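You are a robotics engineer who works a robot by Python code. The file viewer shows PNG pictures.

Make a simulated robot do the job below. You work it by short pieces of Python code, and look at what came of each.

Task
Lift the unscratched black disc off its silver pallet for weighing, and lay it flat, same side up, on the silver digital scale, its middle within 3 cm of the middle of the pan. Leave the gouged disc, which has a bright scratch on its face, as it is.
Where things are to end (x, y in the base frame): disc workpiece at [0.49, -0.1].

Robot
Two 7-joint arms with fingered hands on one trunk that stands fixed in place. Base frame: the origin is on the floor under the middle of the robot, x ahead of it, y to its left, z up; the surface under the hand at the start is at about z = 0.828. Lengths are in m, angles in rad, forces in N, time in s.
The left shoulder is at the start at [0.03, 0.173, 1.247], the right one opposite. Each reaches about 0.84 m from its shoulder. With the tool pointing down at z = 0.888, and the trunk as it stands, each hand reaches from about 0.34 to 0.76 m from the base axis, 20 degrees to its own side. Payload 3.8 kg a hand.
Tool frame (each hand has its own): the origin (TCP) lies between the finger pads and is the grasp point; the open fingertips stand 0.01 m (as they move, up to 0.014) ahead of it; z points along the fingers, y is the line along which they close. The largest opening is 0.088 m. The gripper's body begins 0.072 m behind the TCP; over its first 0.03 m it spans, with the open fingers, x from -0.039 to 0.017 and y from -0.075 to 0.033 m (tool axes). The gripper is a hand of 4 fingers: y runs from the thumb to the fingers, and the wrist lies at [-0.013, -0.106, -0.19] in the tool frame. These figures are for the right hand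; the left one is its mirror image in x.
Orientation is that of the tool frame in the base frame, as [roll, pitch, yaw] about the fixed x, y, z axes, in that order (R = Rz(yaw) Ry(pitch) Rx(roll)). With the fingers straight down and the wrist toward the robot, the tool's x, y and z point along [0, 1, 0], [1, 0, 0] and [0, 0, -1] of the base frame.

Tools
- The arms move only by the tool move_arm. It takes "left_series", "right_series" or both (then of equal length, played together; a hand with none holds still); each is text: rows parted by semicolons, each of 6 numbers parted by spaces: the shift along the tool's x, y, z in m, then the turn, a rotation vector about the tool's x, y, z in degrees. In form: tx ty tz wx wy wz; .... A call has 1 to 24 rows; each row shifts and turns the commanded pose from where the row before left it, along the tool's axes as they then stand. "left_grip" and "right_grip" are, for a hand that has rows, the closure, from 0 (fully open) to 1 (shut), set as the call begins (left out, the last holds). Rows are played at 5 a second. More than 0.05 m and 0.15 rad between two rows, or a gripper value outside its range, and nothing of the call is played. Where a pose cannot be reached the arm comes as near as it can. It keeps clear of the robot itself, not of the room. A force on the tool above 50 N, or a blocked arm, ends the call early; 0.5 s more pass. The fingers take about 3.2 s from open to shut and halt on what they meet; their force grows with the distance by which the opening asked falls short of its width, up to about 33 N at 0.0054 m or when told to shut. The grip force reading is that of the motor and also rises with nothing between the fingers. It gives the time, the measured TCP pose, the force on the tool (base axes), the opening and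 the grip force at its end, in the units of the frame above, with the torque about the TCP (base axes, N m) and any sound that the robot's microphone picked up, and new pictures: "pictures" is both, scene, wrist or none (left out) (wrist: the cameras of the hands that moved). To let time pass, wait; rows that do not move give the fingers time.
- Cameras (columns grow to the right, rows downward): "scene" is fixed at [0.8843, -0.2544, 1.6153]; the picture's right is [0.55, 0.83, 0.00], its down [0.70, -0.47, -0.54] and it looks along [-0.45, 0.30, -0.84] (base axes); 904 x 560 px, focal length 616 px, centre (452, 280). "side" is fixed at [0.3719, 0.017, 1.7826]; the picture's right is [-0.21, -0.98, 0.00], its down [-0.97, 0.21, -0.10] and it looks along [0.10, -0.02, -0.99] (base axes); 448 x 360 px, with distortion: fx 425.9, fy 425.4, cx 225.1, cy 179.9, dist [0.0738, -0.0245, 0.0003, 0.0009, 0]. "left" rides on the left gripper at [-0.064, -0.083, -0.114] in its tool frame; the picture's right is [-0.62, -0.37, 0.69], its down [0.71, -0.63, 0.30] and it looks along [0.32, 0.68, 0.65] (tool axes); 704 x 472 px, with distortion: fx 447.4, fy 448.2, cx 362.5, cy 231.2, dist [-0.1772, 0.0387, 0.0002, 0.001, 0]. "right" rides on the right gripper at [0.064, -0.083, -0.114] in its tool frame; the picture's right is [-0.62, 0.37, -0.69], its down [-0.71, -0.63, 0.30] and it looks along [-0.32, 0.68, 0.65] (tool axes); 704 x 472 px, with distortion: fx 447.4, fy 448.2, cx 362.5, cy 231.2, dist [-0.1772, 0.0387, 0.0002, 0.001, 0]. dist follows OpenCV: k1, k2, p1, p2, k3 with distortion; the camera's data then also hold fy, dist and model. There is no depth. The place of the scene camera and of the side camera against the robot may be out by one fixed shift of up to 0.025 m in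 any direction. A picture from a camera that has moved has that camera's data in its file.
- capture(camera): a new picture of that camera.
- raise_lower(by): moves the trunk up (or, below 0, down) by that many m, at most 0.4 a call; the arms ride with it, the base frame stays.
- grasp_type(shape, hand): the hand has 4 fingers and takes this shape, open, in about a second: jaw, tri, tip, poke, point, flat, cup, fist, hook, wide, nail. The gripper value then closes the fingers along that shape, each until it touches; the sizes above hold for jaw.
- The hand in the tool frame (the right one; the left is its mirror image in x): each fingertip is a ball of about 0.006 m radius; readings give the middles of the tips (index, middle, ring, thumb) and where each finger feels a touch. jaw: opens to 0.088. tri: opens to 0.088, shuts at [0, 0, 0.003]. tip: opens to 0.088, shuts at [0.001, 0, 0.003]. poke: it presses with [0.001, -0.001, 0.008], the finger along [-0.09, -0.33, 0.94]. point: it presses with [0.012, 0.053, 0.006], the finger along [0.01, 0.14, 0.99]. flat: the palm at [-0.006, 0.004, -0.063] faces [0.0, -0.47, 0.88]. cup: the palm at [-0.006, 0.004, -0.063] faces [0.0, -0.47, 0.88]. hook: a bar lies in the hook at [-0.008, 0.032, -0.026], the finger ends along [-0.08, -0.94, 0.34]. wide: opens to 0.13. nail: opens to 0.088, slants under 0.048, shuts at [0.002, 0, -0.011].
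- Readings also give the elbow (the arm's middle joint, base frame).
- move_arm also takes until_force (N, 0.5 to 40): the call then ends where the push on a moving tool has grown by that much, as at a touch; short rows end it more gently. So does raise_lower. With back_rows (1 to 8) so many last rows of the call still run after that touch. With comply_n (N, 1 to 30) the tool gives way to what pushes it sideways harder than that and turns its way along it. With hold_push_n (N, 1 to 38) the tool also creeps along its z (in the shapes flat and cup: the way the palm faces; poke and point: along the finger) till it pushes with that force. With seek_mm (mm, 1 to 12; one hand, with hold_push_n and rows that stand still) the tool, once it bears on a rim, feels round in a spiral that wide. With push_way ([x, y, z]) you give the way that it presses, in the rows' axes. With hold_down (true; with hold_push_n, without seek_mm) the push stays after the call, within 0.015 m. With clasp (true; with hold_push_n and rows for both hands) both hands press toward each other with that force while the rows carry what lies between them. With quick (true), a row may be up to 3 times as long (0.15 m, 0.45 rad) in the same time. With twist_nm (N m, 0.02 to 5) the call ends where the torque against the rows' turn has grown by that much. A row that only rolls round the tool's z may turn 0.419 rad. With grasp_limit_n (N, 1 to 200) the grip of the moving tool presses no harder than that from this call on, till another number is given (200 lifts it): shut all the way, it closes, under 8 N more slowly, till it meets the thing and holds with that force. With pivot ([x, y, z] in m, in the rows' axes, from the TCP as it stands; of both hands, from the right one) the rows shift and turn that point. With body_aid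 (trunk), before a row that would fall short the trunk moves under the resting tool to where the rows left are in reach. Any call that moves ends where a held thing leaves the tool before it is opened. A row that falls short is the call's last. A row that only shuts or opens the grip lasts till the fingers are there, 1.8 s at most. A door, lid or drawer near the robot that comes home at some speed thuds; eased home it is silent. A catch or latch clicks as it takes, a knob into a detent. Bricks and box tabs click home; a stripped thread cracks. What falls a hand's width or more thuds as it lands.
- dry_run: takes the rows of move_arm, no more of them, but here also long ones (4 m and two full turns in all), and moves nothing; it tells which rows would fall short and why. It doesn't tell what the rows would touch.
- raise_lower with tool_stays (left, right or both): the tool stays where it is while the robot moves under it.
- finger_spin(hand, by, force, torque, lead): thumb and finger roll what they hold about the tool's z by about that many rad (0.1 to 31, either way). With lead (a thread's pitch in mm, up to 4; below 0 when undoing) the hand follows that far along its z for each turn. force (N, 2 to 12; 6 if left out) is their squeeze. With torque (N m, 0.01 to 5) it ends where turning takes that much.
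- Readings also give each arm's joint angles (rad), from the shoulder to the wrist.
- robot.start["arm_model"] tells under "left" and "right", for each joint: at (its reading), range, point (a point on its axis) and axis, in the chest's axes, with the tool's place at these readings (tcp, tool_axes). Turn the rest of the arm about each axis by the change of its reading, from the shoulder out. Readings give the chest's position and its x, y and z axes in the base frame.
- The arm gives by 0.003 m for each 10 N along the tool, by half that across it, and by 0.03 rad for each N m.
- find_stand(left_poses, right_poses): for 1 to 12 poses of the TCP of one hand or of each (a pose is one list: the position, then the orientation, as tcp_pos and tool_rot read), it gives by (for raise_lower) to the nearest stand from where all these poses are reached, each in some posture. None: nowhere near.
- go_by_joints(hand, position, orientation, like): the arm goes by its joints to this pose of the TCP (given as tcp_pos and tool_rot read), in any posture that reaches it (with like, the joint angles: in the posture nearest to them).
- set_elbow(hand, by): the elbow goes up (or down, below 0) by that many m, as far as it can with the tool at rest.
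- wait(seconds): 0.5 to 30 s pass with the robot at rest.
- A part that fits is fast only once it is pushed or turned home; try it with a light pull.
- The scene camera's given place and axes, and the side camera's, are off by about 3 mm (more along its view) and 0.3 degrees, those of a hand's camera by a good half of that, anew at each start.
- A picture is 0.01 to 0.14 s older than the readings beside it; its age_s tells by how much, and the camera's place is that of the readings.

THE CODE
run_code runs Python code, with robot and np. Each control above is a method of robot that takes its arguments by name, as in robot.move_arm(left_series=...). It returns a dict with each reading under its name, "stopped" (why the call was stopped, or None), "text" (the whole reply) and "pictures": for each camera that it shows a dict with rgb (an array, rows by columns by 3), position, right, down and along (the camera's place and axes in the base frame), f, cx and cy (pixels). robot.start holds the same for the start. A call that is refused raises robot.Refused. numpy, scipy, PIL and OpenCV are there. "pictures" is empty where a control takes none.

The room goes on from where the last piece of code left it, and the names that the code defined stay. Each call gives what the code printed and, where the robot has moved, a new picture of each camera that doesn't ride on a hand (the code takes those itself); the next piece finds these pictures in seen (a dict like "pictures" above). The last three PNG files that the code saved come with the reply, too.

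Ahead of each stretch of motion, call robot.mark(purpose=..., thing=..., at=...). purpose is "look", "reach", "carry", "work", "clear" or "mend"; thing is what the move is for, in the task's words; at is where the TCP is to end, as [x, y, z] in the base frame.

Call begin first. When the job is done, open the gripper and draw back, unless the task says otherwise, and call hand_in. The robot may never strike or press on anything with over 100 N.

Request:
begin()

```text
The code runs in /workdir/runs/start0.
time: 0.0
left_tcp_pos: [0.5123, 0.3018, 1.0359]
left_tool_rot: [-3.141, 0.001, 1.57]
left_force: [-0.3, 0.2, 1.6]
left_moment: [0.01, 0.04, 0.01]
left_finger_gap: 0.0876
left_grip_force: 0.1
left_shape: jaw
left_fingertips: [[-0.0045, 0.0492, 0.0017], [0.0082, 0.05, 0.0026], [0.023, 0.0499, -0.0005], [-0.0003, -0.0499, 0.0009]]
left_joint angles: [0.188, 0.578, -0.209, 1.972, -0.36, -0.127, -0.066]
left_elbow: [0.2305, 0.3027, 1.4681]
right_tcp_pos: [0.4957, -0.1849, 1.0391]
right_tool_rot: [3.141, 0.0, 1.571]
right_force: [-0.5, 0.0, -0.5]
right_moment: [0.0, -0.01, -0.01]
right_finger_gap: 0.0875
right_grip_force: 0.1
right_shape: jaw
right_fingertips: [[0.0052, 0.0489, 0.002], [-0.0082, 0.0488, 0.0034], [-0.023, 0.0499, 0.0003], [0.0001, -0.0499, 0.001]]
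right_joint angles: [-0.604, 0.791, -0.841, 2.142, -0.639, -0.337, 0.696]
right_elbow: [0.2466, -0.1375, 1.4836]
trunk travel left (down, up): [-0.254, 0.336]
chest position: [0.0001, -0.0001, 1.2482]
chest axes: [[1.0, -0.0002, -0.0003], [0.0002, 1.0, -0.0001], [0.0003, 0.0001, 1.0]]
at 0 s; pictures: scene, side
```

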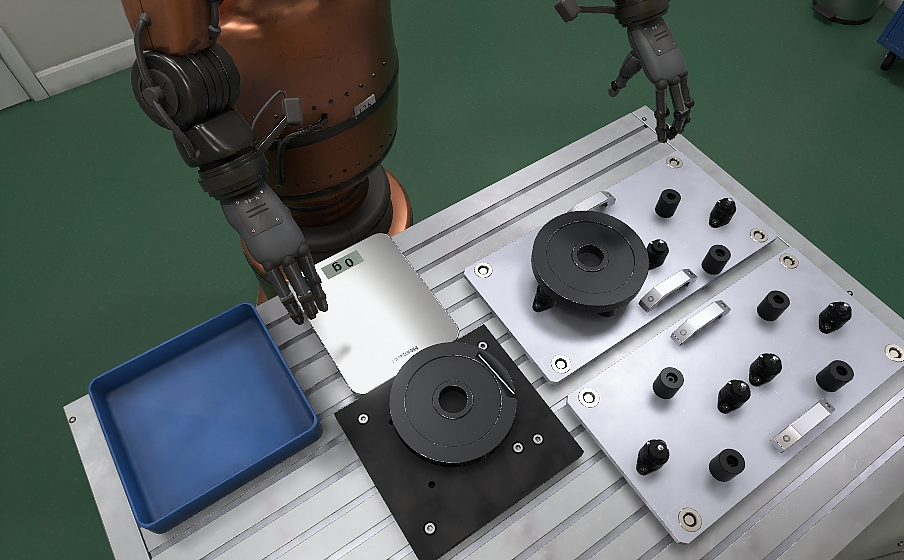

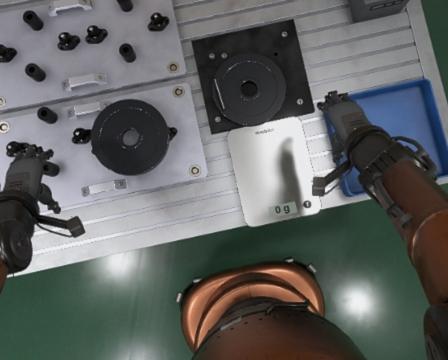

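```python
from PIL import Image
import cv2
print(robot.start.keys())
pics={}
for c in ['scene','side','left','right']:
    r=robot.capture(camera=c)
    p=r['pictures'][c]; pics[c]=p
    print(c,{k:v for k,v in p.items() if k!='rgb'})
    Image.fromarray(p['rgb']).save(f'{c}0.png')
im=Image.fromarray(pics['scene']['rgb'])
im.crop((500,170,720,350)).resize((1320,1080),Image.BICUBIC).save('a.png')
Image.fromarray(pics['left']['rgb']).save('l.png')
Image.fromarray(pics['right']['rgb']).save('r.png')
print(robot.start['arm_model'])
```

```text
dict_keys(['stopped', 'text', 'time', 'left_tcp_pos', 'left_tool_rot', 'left_force', 'left_moment', 'left_finger_gap', 'left_grip_force', 'left_shape', 'left_fingertips', 'left_joint angles', 'left_elbow', 'right_tcp_pos', 'right_tool_rot', 'right_force', 'right_moment', 'right_finger_gap', 'right_grip_force', 'right_shape', 'right_fingertips', 'right_joint angles', 'right_elbow', 'trunk travel left (down, up)', 'chest position', 'chest axes', 'pictures', 'arm_model'])
scene {'position': array([ 0.8843, -0.2544,  1.6153]), 'right': array([0.5515, 0.8342, 0.    ]), 'down': array([ 0.7043, -0.4656, -0.5359]), 'along': array([-0.447 ,  0.2955, -0.8443]), 'f': 615.8, 'cx': 452.0, 'cy': 280.0, 'age_s': 0.068}
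side {'position': array([0.3719, 0.017 , 1.7826]), 'right': array([-0.2132, -0.977 ,  0.    ]), 'down': array([-0.972 ,  0.2121, -0.1011]), 'along': array([ 0.0988, -0.0216, -0.9949]), 'f': 425.9, 'cx': 225.1, 'cy': 179.9, 'fy': 425.4, 'dist': array([ 0.0738, -0.0245,  0.0003,  0.0009,  0.    ]), 'model': 'radial', 'age_s': 0.059}
left {'position': array([0.4276, 0.2376, 1.1501]), 'right': array([-0.3689, -0.619 , -0.6934]), 'down': array([-0.6299,  0.715 , -0.3031]), 'along': array([ 0.6834,  0.325 , -0.6537]), 'f': 447.4, 'cx': 362.5, 'cy': 231.2, 'fy': 448.2, 'dist': array([-0.1772,  0.0387,  0.0002,  0.001 ,  0.    ]), 'model': 'radial', 'age_s': 0.043}
right {'position': array([ 0.4123, -0.1193,  1.1527]), 'right': array([ 0.3669, -0.6194,  0.6941]), 'down': array([-0.6301, -0.7144, -0.3044]), 'along': array([ 0.6844, -0.3256, -0.6524]), 'f': 447.4, 'cx': 362.5, 'cy': 231.2, 'fy': 448.2, 'dist': array([-0.1772,  0.0387,  0.0002,  0.001 ,  0.    ]), 'model': 'radial', 'age_s': 0.032}
{'left': {'at': [0.18832, 0.57718, -0.21014, 1.97257, -0.36006, -0.12776, -0.06615], 'range': [[-2.25147, 2.25147], [-1.46608, 2.05949], [-2.56563, 2.56563], [0.03491, 2.56563], [-2.86234, 2.86234], [-2.00713, 2.00713], [-3.00197, 3.00197]], 'point': [[0.0297, 0.1191, -0.1483], [0.0296, 0.1734, 0.0003], [0.0814, 0.2104, 0.0731], [0.2295, 0.3024, 0.2207], [0.3049, 0.3162, 0.1539], [0.4052, 0.3145, -0.0218], [0.4474, 0.3145, -0.0777]], 'axis': [[-0.0003, 0.3428, 0.9394], [-0.1871, 0.9228, -0.3368], [-0.5358, -0.3833, -0.7524], [-0.3547, 0.9108, -0.2113], [-0.4957, 0.0084, 0.8684], [-0.0526, 0.9978, -0.0397], [-0.6021, 0.0, 0.7984]], 'slides': [False, False, False, False, False, False, False], 'tcp': [0.5112, 0.3019, -0.2116], 'tool_axes': [[0.0002, 1.0, 0.0001], [1.0, -0.0002, 0.0004], [0.0004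, 0.0001, -1.0]]}, 'right': {'at': [-0.60423, 0.78994, -0.84107, 2.14117, -0.63949, -0.33632, 0.69639], 'range': [[-2.25147, 2.25147], [-1.46608, 2.05949], [-2.56563, 2.56563], [0.03491, 2.56563], [-2.86234, 2.86234], [-2.00713, 2.00713], [-3.00197, 3.00197]], 'point': [[0.0297, -0.1193, -0.1483], [0.0296, -0.1735, 0.0003], [0.0861, -0.1602, 0.0776], [0.2467, -0.135, 0.2381], [0.3146, -0.1542, 0.1649], [0.3887, -0.197, -0.0185], [0.4308, -0.197, -0.0743]], 'axis': [[0.0003, 0.343, -0.9394], [-0.5682, 0.7731, 0.2821], [0.5843, 0.1376, 0.7998], [0.0531, 0.9769, -0.2069], [0.3662, -0.2118, -0.9061], [-0.5119, 0.7674, -0.3862], [0.6021, -0.0002, -0.7984]], 'slides': [False, False, False, False, False, False, False], 'tcp': [0.4947, -0.1844, -0.2082], 'tool_axes': [[0.0003, 1.0, 0.0], [1.0, -0.0003, 0.0004], [0.0004, 0.0, -1.0]]}}
at 0 s; pictures: a.png, l.png, r.png
```

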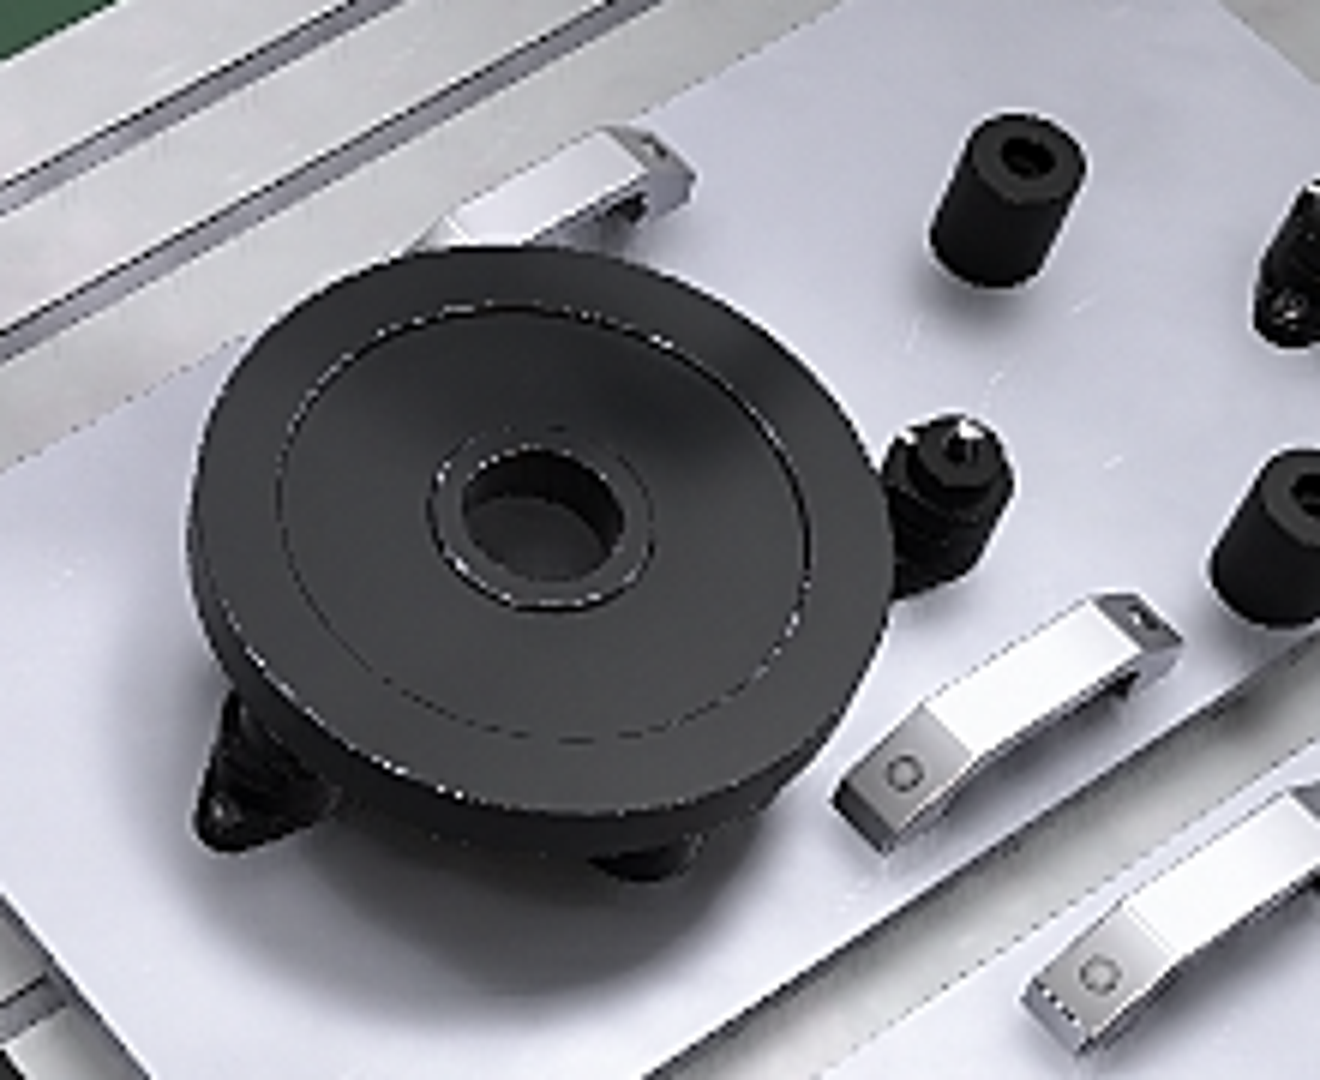

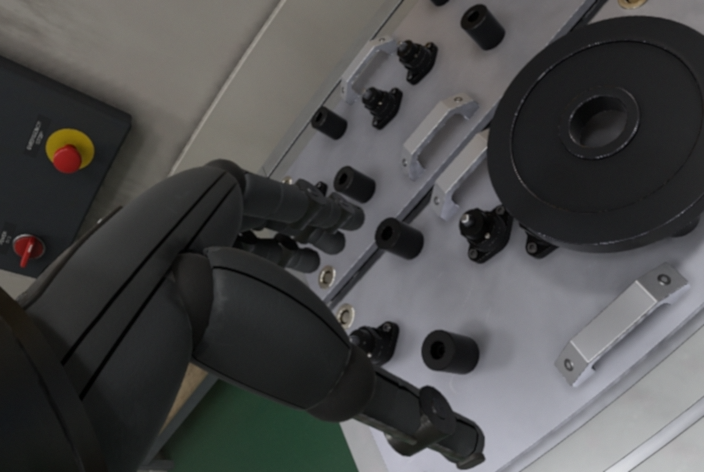

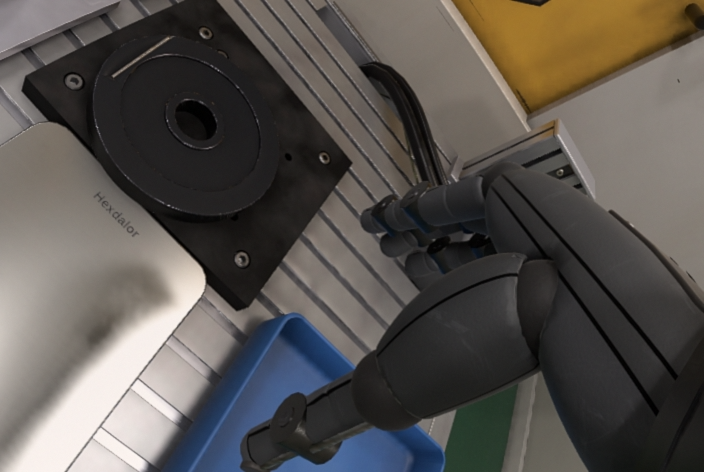

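```python
def K(p): return np.array([[p['f'],0,p['cx']],[0,p.get('fy',p['f']),p['cy']],[0,0,1.]])
def Rm(p): return np.array([p['right'],p['down'],p['along']])
def proj(p,X):
    X=np.atleast_2d(np.array(X,float)); Xc=(X-p['position'])@Rm(p).T
    uv,_=cv2.projectPoints(Xc,np.zeros(3),np.zeros(3),K(p),np.array(p.get('dist',np.zeros(5)),float))
    return uv.reshape(-1,2)
def ray(p,uv):
    n=cv2.undistortPointsIter(np.array(uv,float).reshape(-1,1,2),K(p),np.array(p.get('dist',np.zeros(5)),float),None,None,(3,100,1e-9)).reshape(-1,2)
    d=np.c_[n,np.ones(len(n))]@Rm(p)
    return d/np.linalg.norm(d,axis=1,keepdims=True)
def onz(p,uv,z):
    d=ray(p,uv); t=(z-p['position'][2])/d[:,2]
    return p['position']+d*t[:,None]
def tri(obs):
    A=np.zeros((3,3));b=np.zeros(3)
    for p,uv in obs:
        d=ray(p,uv)[0];M=np.eye(3)-np.outer(d,d);A+=M;b+=M@p['position']
    X=np.linalg.solve(A,b)
    return X,[np.round(proj(p,X)[0]-uv,1) for p,uv in obs]
def crop(p,box,s,name,gam=1.0,pts=None):
    a=p['rgb'].astype(float)/255
    im=Image.fromarray((a**gam*255).astype(np.uint8)).crop(box)
    im=im.resize((im.width*s,im.height*s),Image.BICUBIC)
    a=np.array(im)
    if pts is not None:
        for u,v in pts:
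            cv2.circle(a,(int(round((u-box[0]+.5)*s)),int(round((v-box[1]+.5)*s))),2,(255,0,0),-1)
    Image.fromarray(a).save(name)
crop(pics['side'],(70,70,210,210),8,'a.png',0.6)
crop(pics['left'],(464,0,704,280),4,'b.png',0.55)
crop(pics['side'],(190,20,340,240),5,'c.png',0.8)
```

```text
at 0 s; pictures: a.png, b.png, c.png
```

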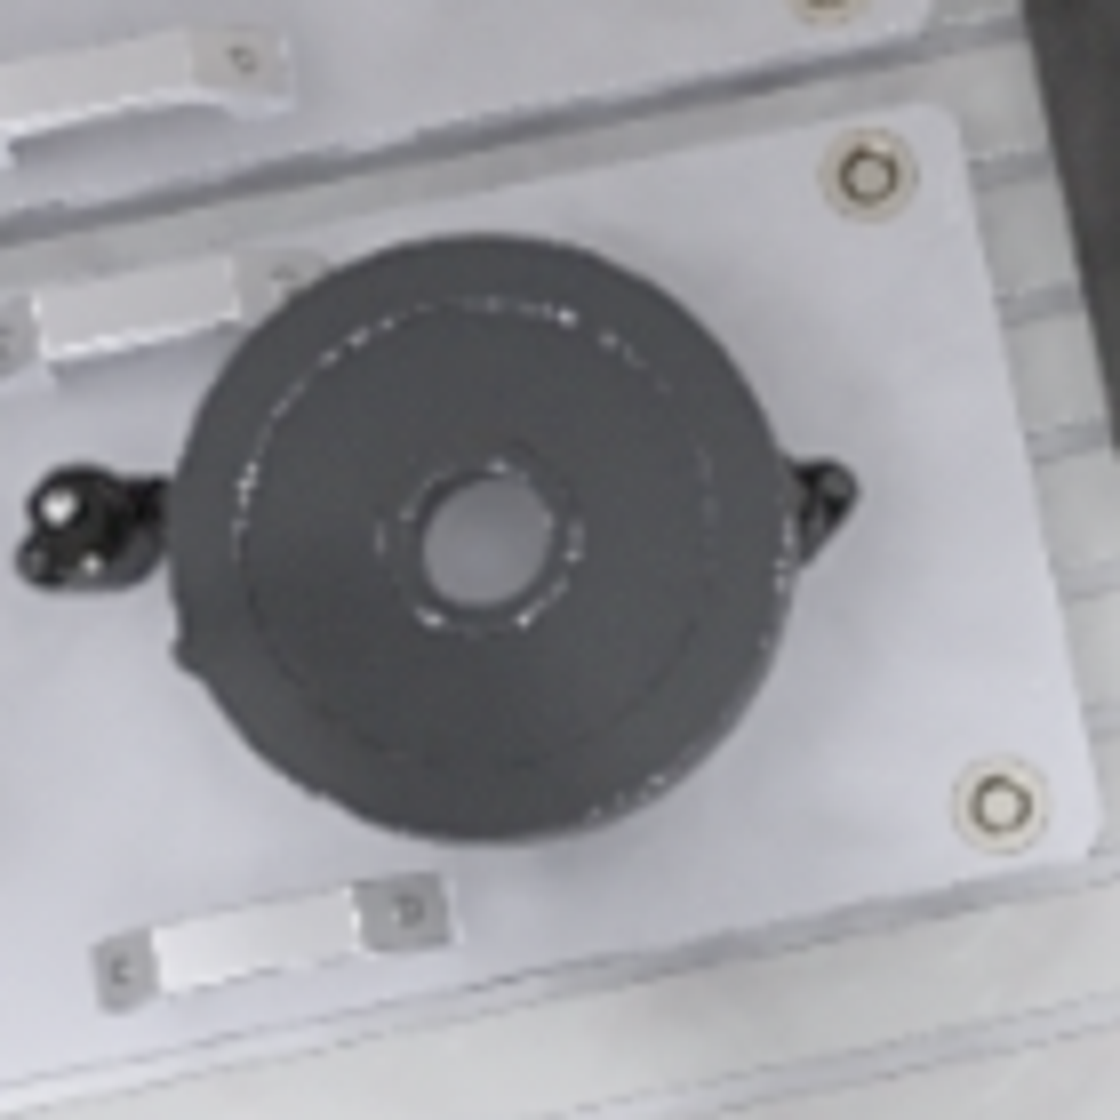

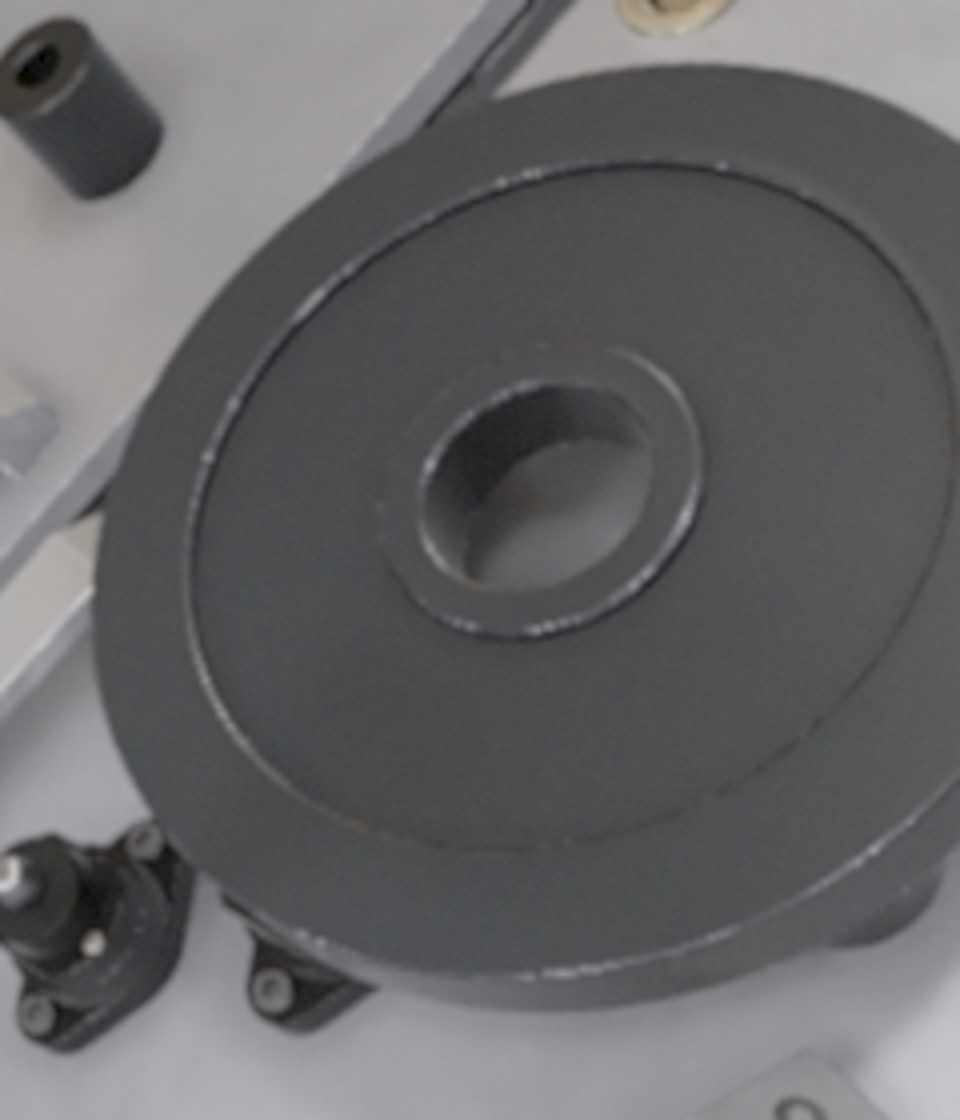

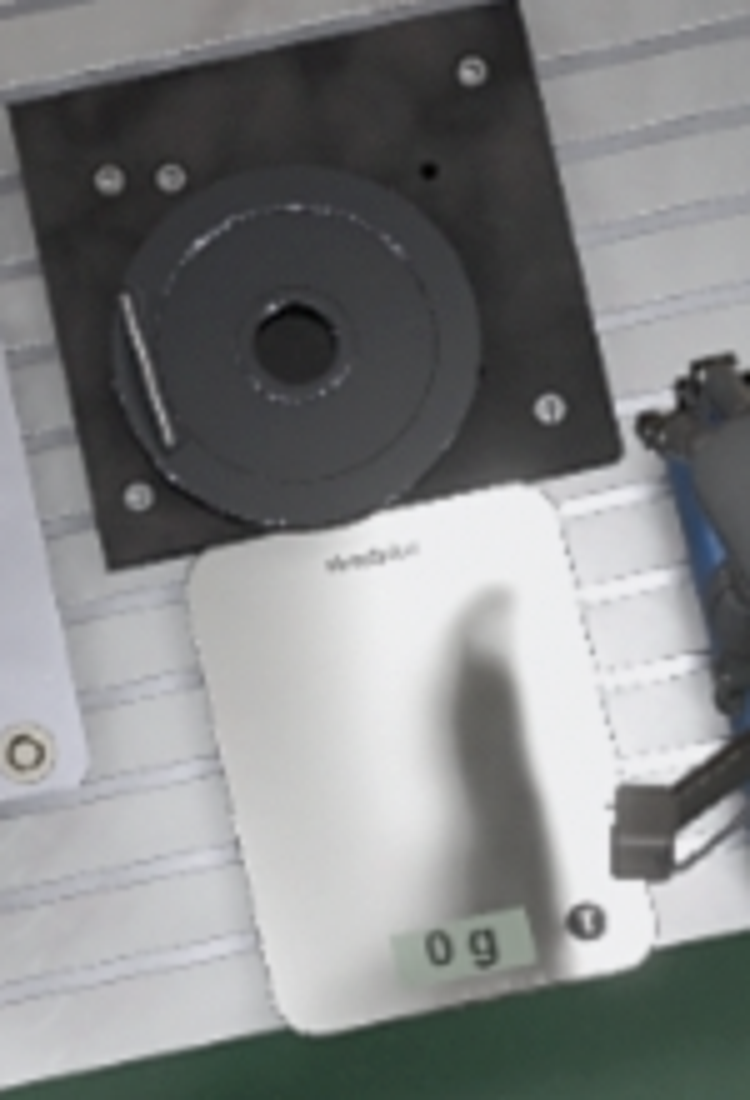

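```python
def avg(c,n=6):
    ps=[robot.capture(camera=c)['pictures'][c] for _ in range(n)]
    p=dict(ps[0]); p['rgb']=np.mean([q['rgb'].astype(float) for q in ps],0).astype(np.uint8); return p
for c in pics: pics[c]=avg(c,3)
crop(pics['scene'],(290,220,610,560),4,'a.png',0.7)
crop(pics['right'],(0,0,360,320),4,'b.png',0.6)
crop(pics['left'],(280,0,704,420),3,'c.png',0.7)
```

```text
at 0 s; pictures: a.png, b.png, c.png
```

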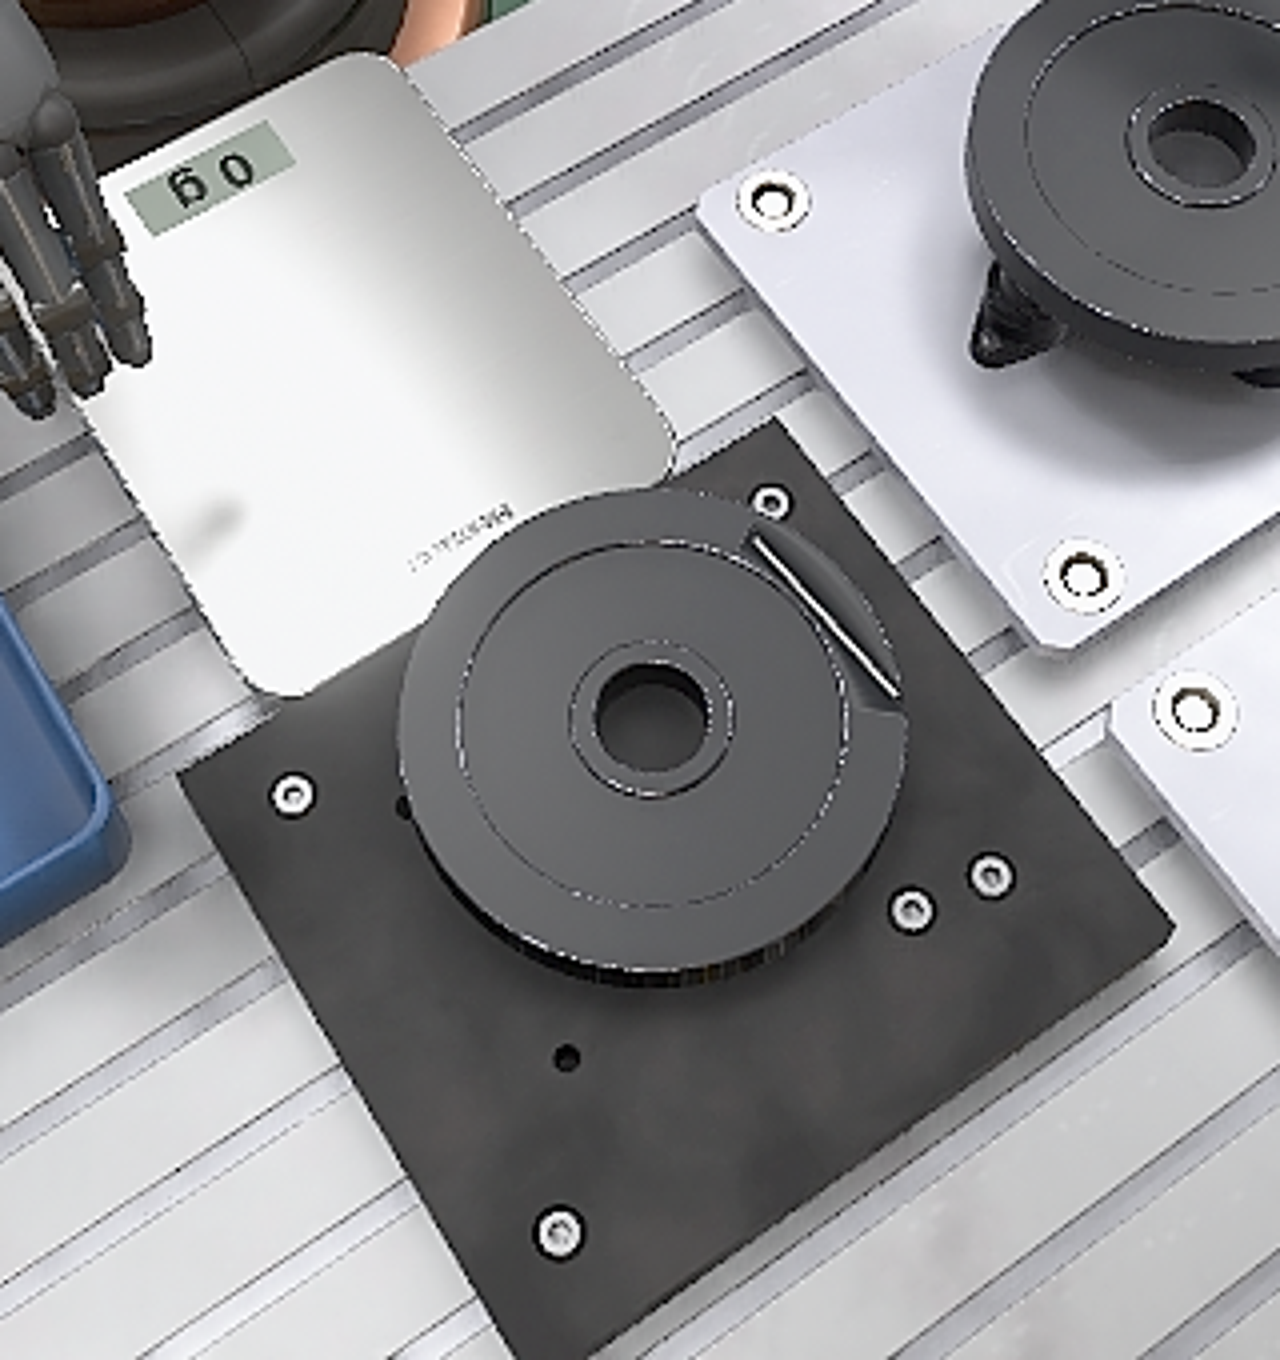

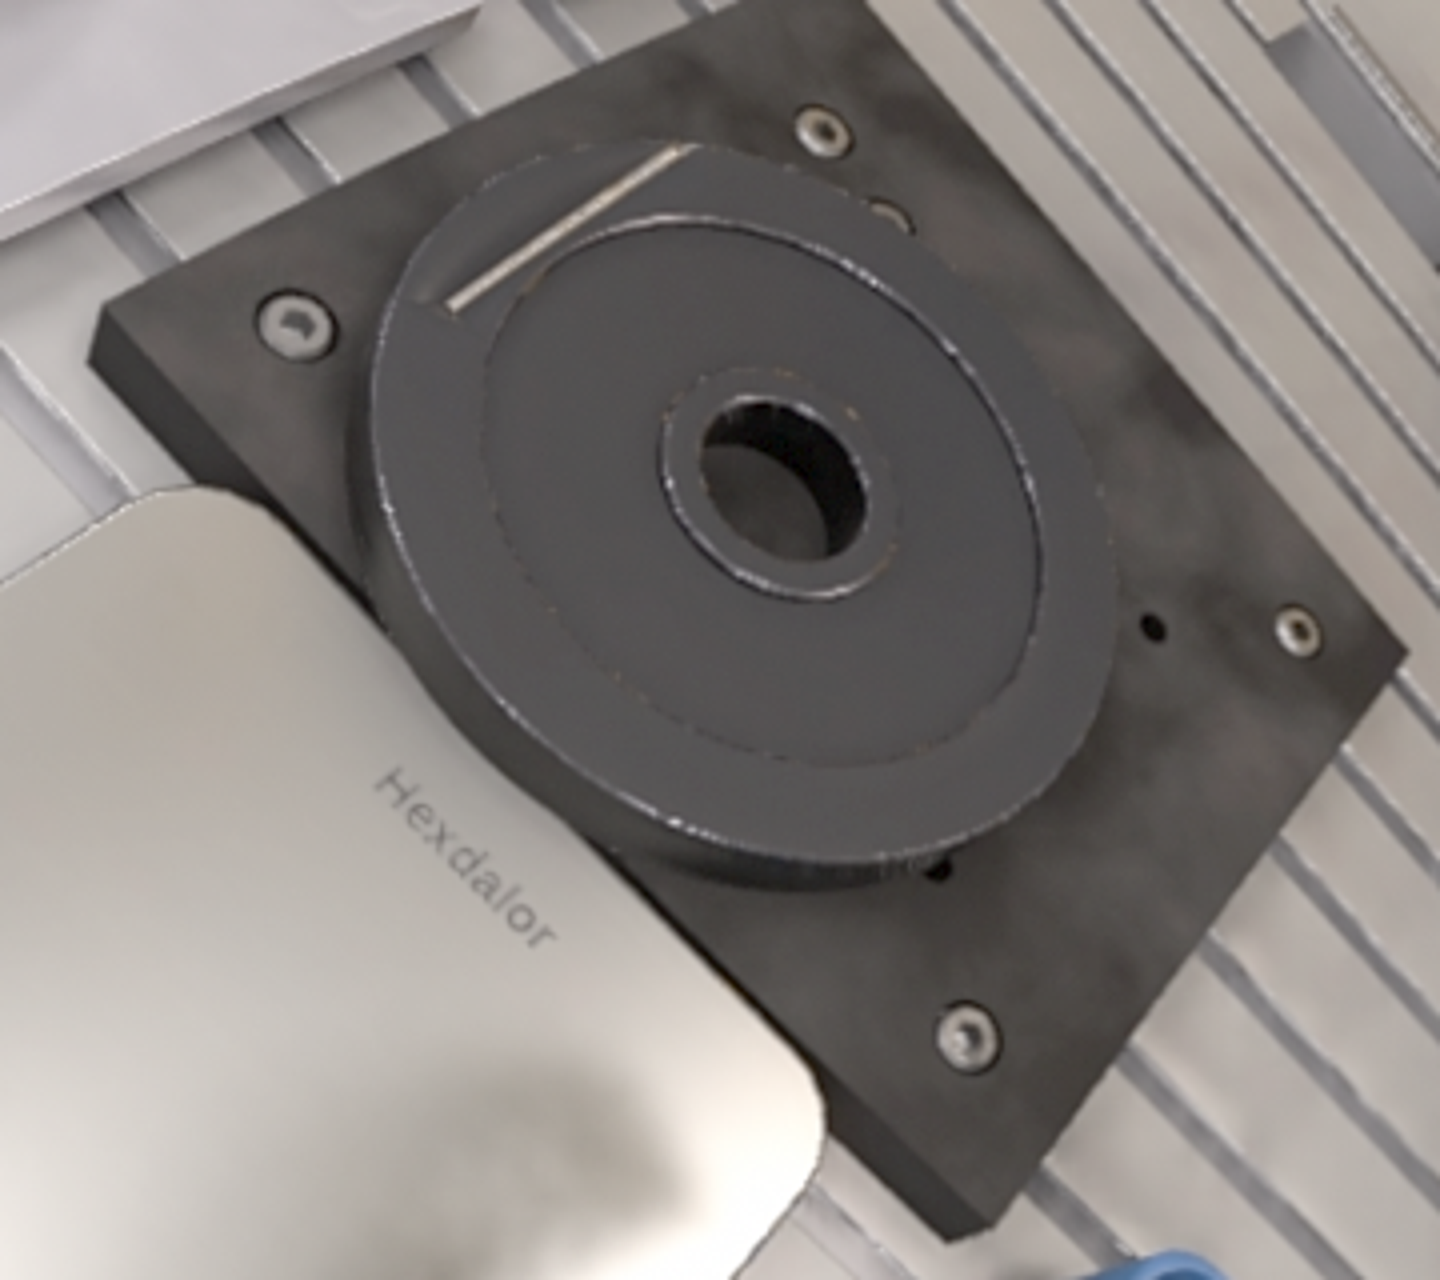

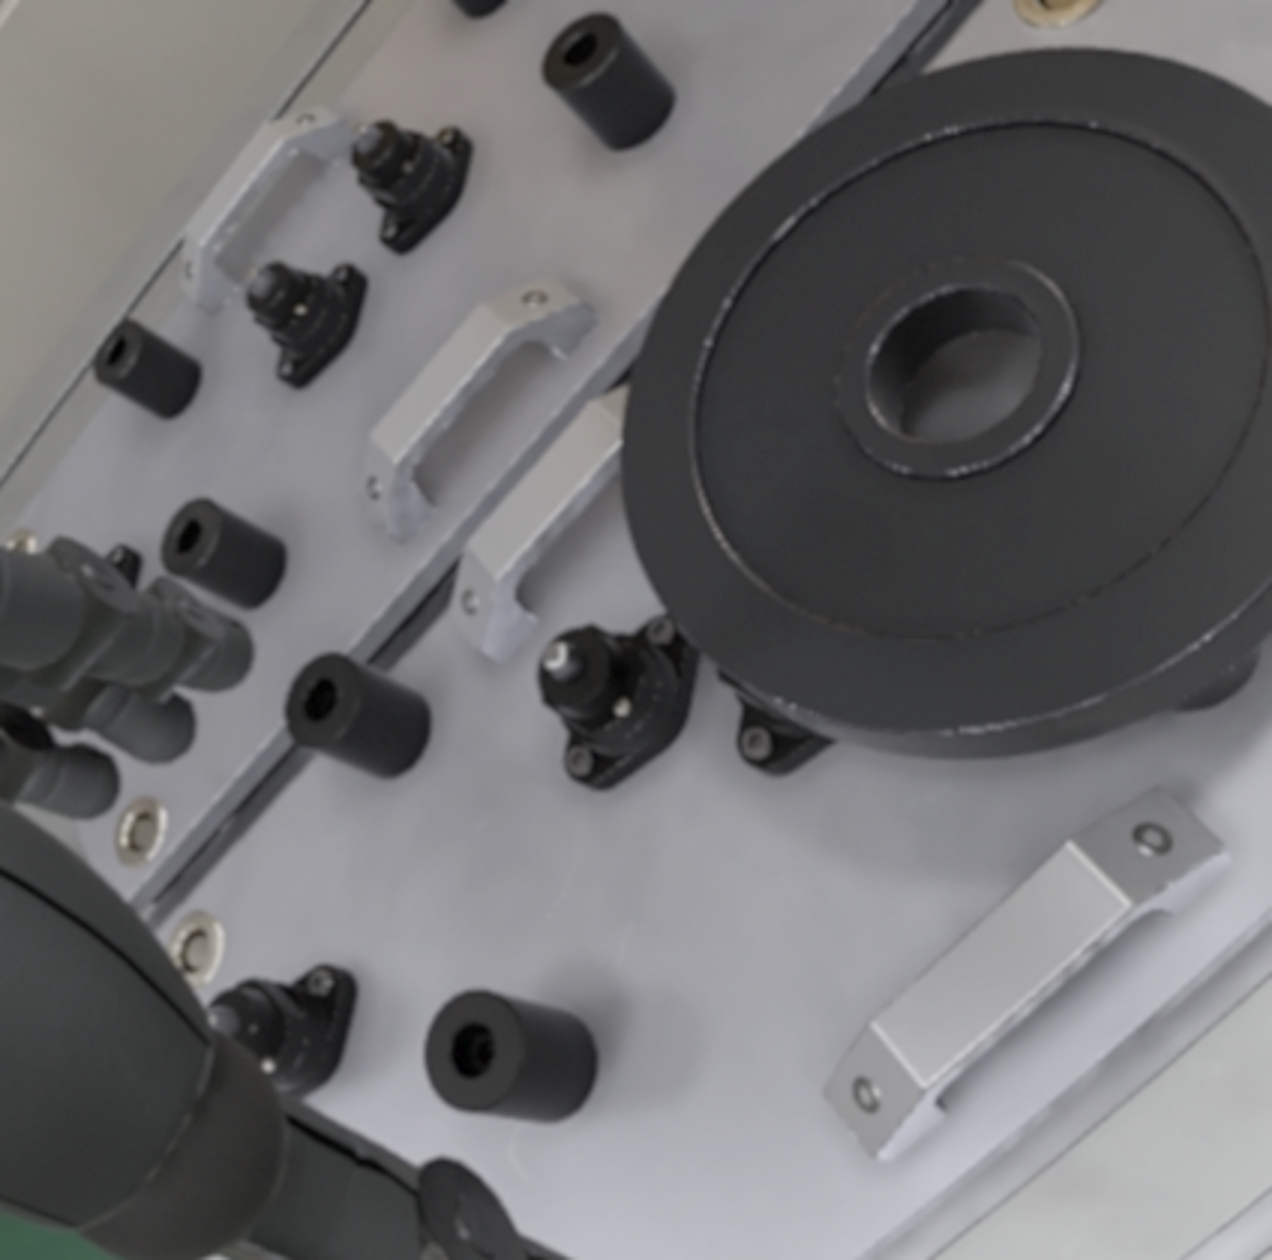

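```python
crop(pics['scene'],(560,140,880,500),4,'a.png',0.6)
crop(pics['side'],(0,0,220,220),6,'b.png',0.6)
```

```text
at 0 s; pictures: a.png, b.png
```

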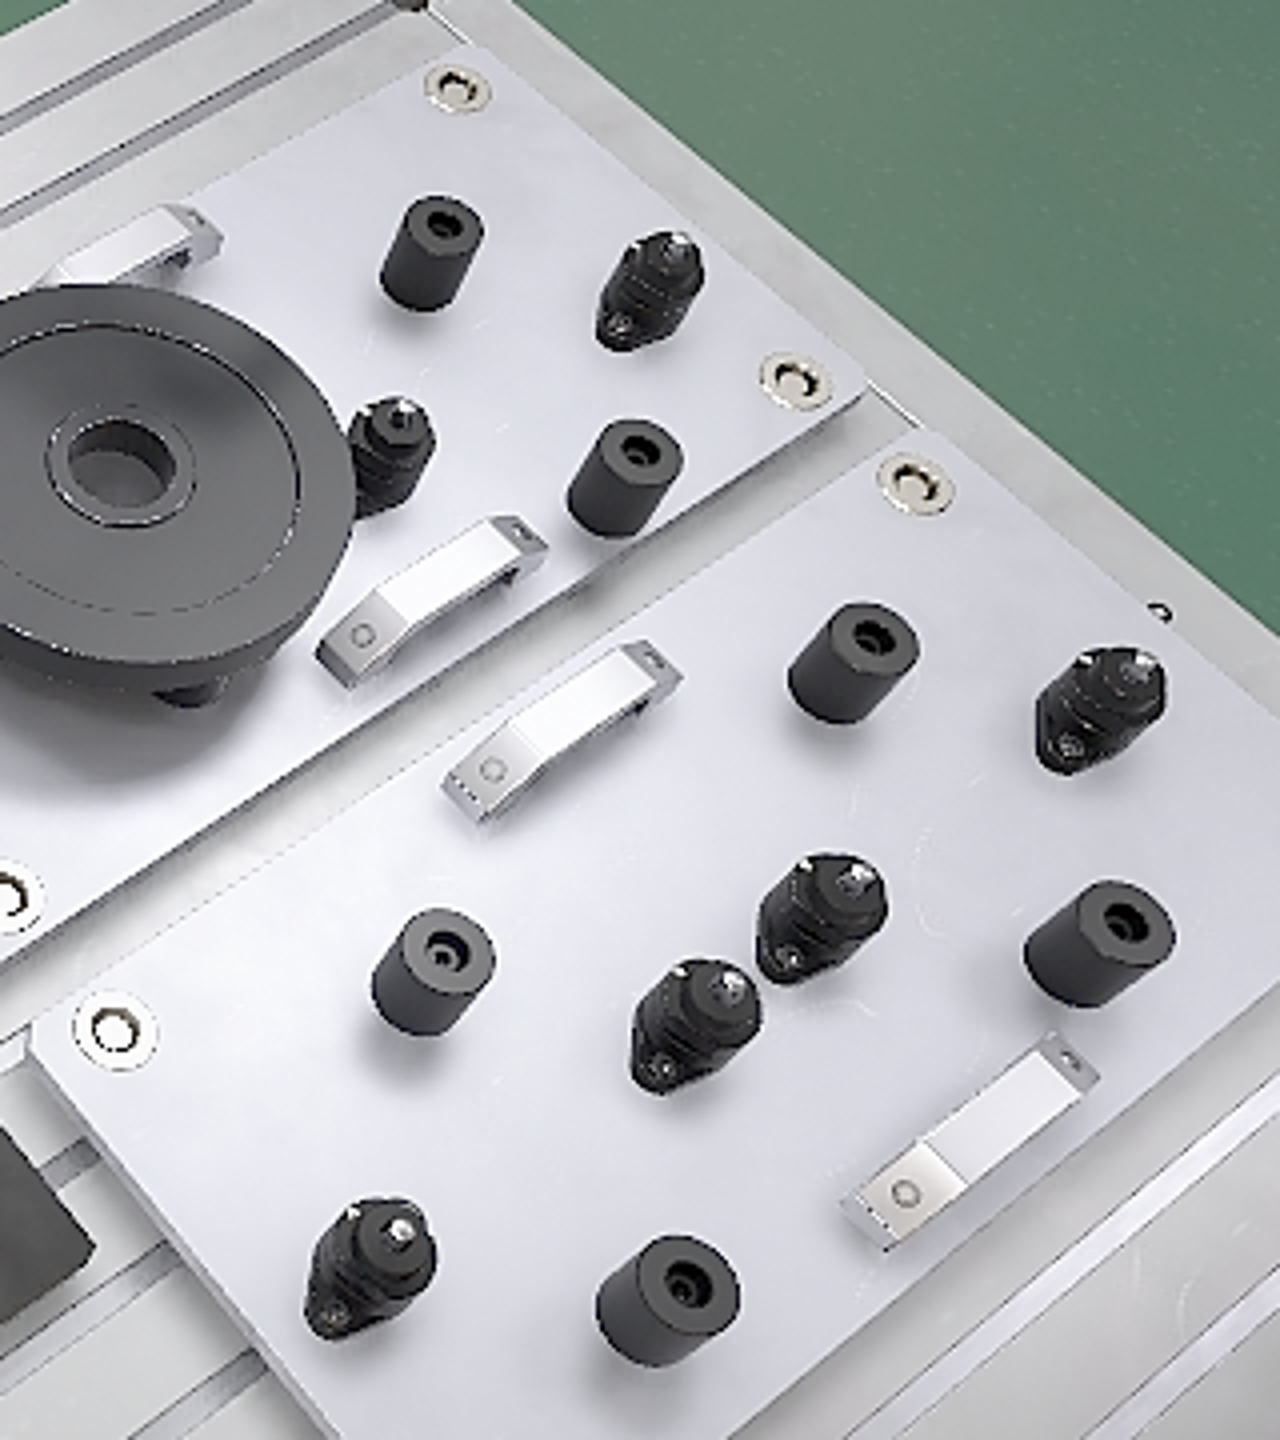

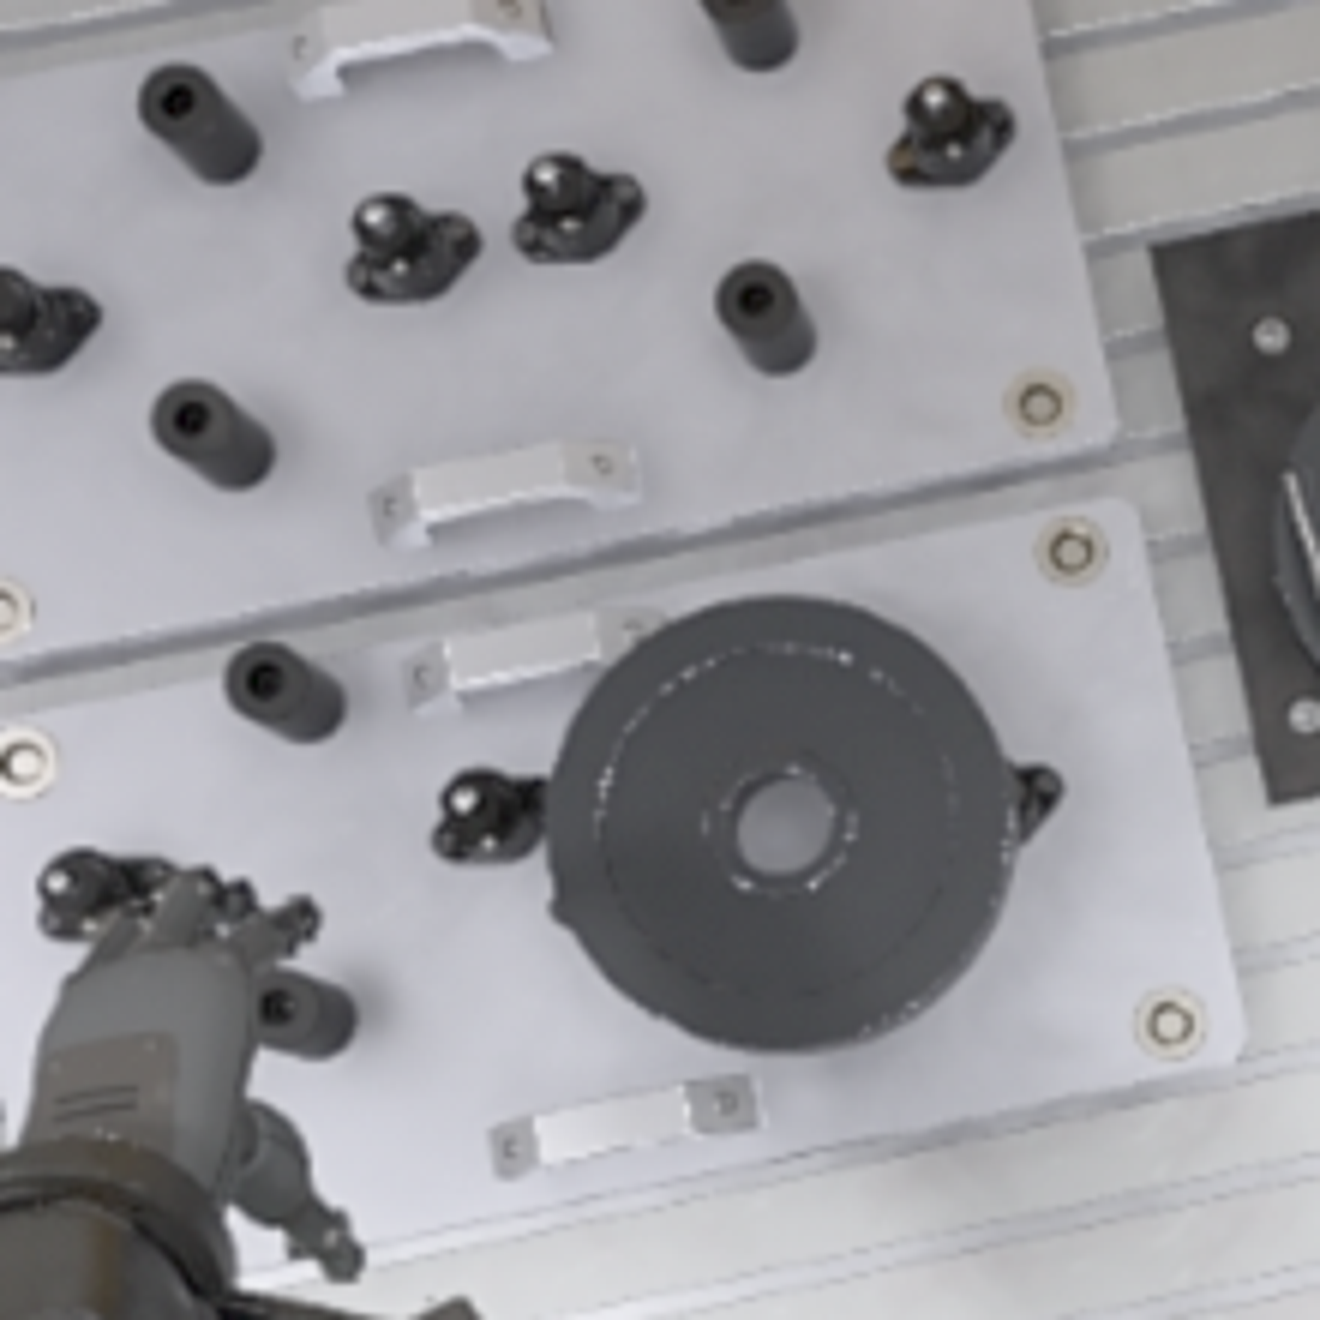

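```python
from scipy.optimize import least_squares
from scipy.spatial.transform import Rotation as Ro
def cv(o,s): return lambda u,v:(o[0]+u/s-.5,o[1]+v/s-.5)
S1=cv((290,220),4);S2=cv((560,140),4);D1=cv((190,20),5);D2=cv((0,0),6);RR=cv((0,0),4);LL=cv((280,0),3)
O={
'b1':dict(scene=S1(770,502),side=D1(139,496),right=RR(296,325)),
'b2':dict(scene=S1(293,795),side=D1(550,409),right=RR(967,1038)),
'b3':dict(scene=S1(559,1233),side=D1(471,71),right=RR(1298,631)),
'b4':dict(scene=S1(991,876),side=D1(109,179),right=RR(824,131)),
'h1':dict(scene=S1(566,1058),side=D1(429,171),right=RR(1153,628)),
'c1':dict(scene=S1(775,416),side=D1(108,571),right=RR(106,302)),
'c2':dict(scene=S1(177,773),side=D1(624,458),right=RR(993,1225)),
'gd':dict(scene=S1(652,717),side=D1(296,343),right=RR(783,478)),
'disc':dict(scene=S2(122,463),side=D2(781,822),left=LL(957,362)),
'p1':dict(scene=S2(444,226),side=D2(277,1006),left=LL(473,1050)),
'p2':dict(scene=S2(642,452),side=D2(263,680),left=LL(320,701)),
'p3':dict(scene=S2(874,638),side=D2(190,418),left=LL(189,537)),
'p4':dict(scene=S2(1126,923),side=D2(177,102),left=LL(117,352)),
'p5':dict(scene=S2(447,951),side=D2(755,298),left=LL(579,51)),
'e1':dict(scene=S2(795,381),side=D2(22,763),left=LL(198,948)),
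'e2':dict(scene=S2(915,484),left=LL(141,831)),
'e3':dict(scene=S1(773,200),side=D2(1170,1023)),
'e4':dict(scene=S1(1084,575),side=D2(1071,550)),
'e5':dict(scene=S1(1195,710),side=D2(1040,403)),
'k1':dict(scene=S2(493,770),side=D2(601,463),left=LL(535,299)),
'k2':dict(scene=S2(655,660),side=D2(390,506),left=LL(375,487)),
'k3':dict(scene=S2(520,532),side=D2(422,676),left=LL(471,601)),
'k4':dict(scene=S2(196,219),side=D2(513,1148),left=LL(866,1094)),
'k5':dict(side=D2(727,1103),left=LL(1152,838)),
'pin':dict(scene=S2(404,408),side=D2(464,798),left=LL(553,655)),
}
cams=['scene','side','left','right']
names=list(O)
X0=np.array([tri([(pics[c],uv) for c,uv in O[n].items()])[0] for n in names])
def mk(x):
    out={}
    for i,c in enumerate(cams):
        p=dict(pics[c]); d=x[6*i:6*i+6]; R=Ro.from_rotvec(d[3:]).as_matrix()
        p['position']=p['position']+d[:3]+(x[24:27] if i<2 else 0)
        for k in ['right','down','along']: p[k]=R@p[k]
        out[c]=p
    return out
def run(sf,off):
    def res(x):
        C=mk(x);X=x[27:].reshape(-1,3);r=[]
        for n,P in zip(names,X):
            for c,uv in O[n].items(): r+=list((proj(C[c],P)[0]-np.array(uv)-off)/0.5)
        for i in range(4):
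            r+=list(x[6*i:6*i+3]/(sf if i<2 else .0015))+list(x[6*i+3:6*i+6]/(.004 if i<2 else .0025))
        r+=list(x[24:27]/.015)
        return np.array(r)
    s=least_squares(res,np.r_[np.zeros(27),X0.ravel()])
    return s
for sf,off in [(.015,0),(.003,.5),(.003,0)]:
    s=run(sf,off);print(sf,off,s.cost,np.round(s.x[:24].reshape(4,6),4),np.round(s.x[24:27],4), s.x[27:].reshape(-1,3)[8])
C=mk(s.x); xcal=s.x[:27].copy()
for n,P in zip(names,s.x[27:].reshape(-1,3)): print(n,np.round(P,4))
```

```text
0.015 0 10.750090964266933 [[ 0.0068  0.0032 -0.0037 -0.0022  0.0004 -0.0005]
 [-0.0001  0.0034 -0.004   0.0002 -0.0002  0.0026]
 [ 0.0003  0.      0.      0.0009  0.0002 -0.001 ]
 [-0.0004 -0.0001  0.0001 -0.     -0.0004  0.0004]] [ 0.0068  0.0066 -0.0076] [0.59592969 0.18253766 0.89823549]
0.003 0.5 11.401214704213603 [[ 0.0012 -0.0001 -0.     -0.0025 -0.0004 -0.0011]
 [-0.0008  0.0005 -0.0004  0.0004  0.0013  0.0027]
 [ 0.0004 -0.0003  0.0002  0.0007 -0.0001 -0.0012]
 [-0.0005  0.0002 -0.0001  0.0002 -0.0002  0.0008]] [ 0.0099  0.0097 -0.0114] [0.5956305  0.1821566  0.89826322]
0.003 0 11.504142048504681 [[ 0.0016  0.0004 -0.0001 -0.0022 -0.0009 -0.0012]
 [-0.0012 -0.     -0.0004  0.0002  0.0014  0.0026]
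 [ 0.0003 -0.0003  0.      0.0007  0.0002 -0.0012]
 [-0.0003  0.0002  0.0001  0.0002 -0.0004  0.0005]] [ 0.0094  0.0099 -0.0123] [0.59545281 0.18221196 0.89882416]
b1 [ 0.6061 -0.0044  0.8459]
b2 [ 0.6064 -0.1904  0.8449]
b3 [ 0.7645 -0.1902  0.845 ]
b4 [ 0.7504 -0.0213  0.8455]
h1 [ 0.7238 -0.1619  0.8456]
c1 [0.5795 0.016  0.8463]
c2 [ 0.5794 -0.2177  0.8454]
gd [ 0.6541 -0.0844  0.8639]
disc [0.5955 0.1822 0.8988]
p1 [0.5715 0.3682 0.8792]
p2 [0.6868 0.3527 0.8793]
p3 [0.7848 0.3607 0.8796]
p4 [0.9001 0.3446 0.8794]
p5 [0.7881 0.1584 0.8795]
e1 [0.686  0.4534 0.845 ]
e2 [0.7431 0.4542 0.8453]
e3 [0.5057 0.0676 0.8455]
e4 [0.6863 0.0677 0.8457]
e5 [0.7434 0.0678 0.8453]
k1 [0.7464 0.2267 0.8634]
k2 [0.7464 0.3034 0.8636]
k3 [0.6827 0.3029 0.8641]
k4 [0.5087 0.3029 0.8642]
k5 [0.5084 0.2263 0.8656]
pin [0.629  0.2897 0.8884]
at 0 s; pictures: none, as the robot has not moved
```

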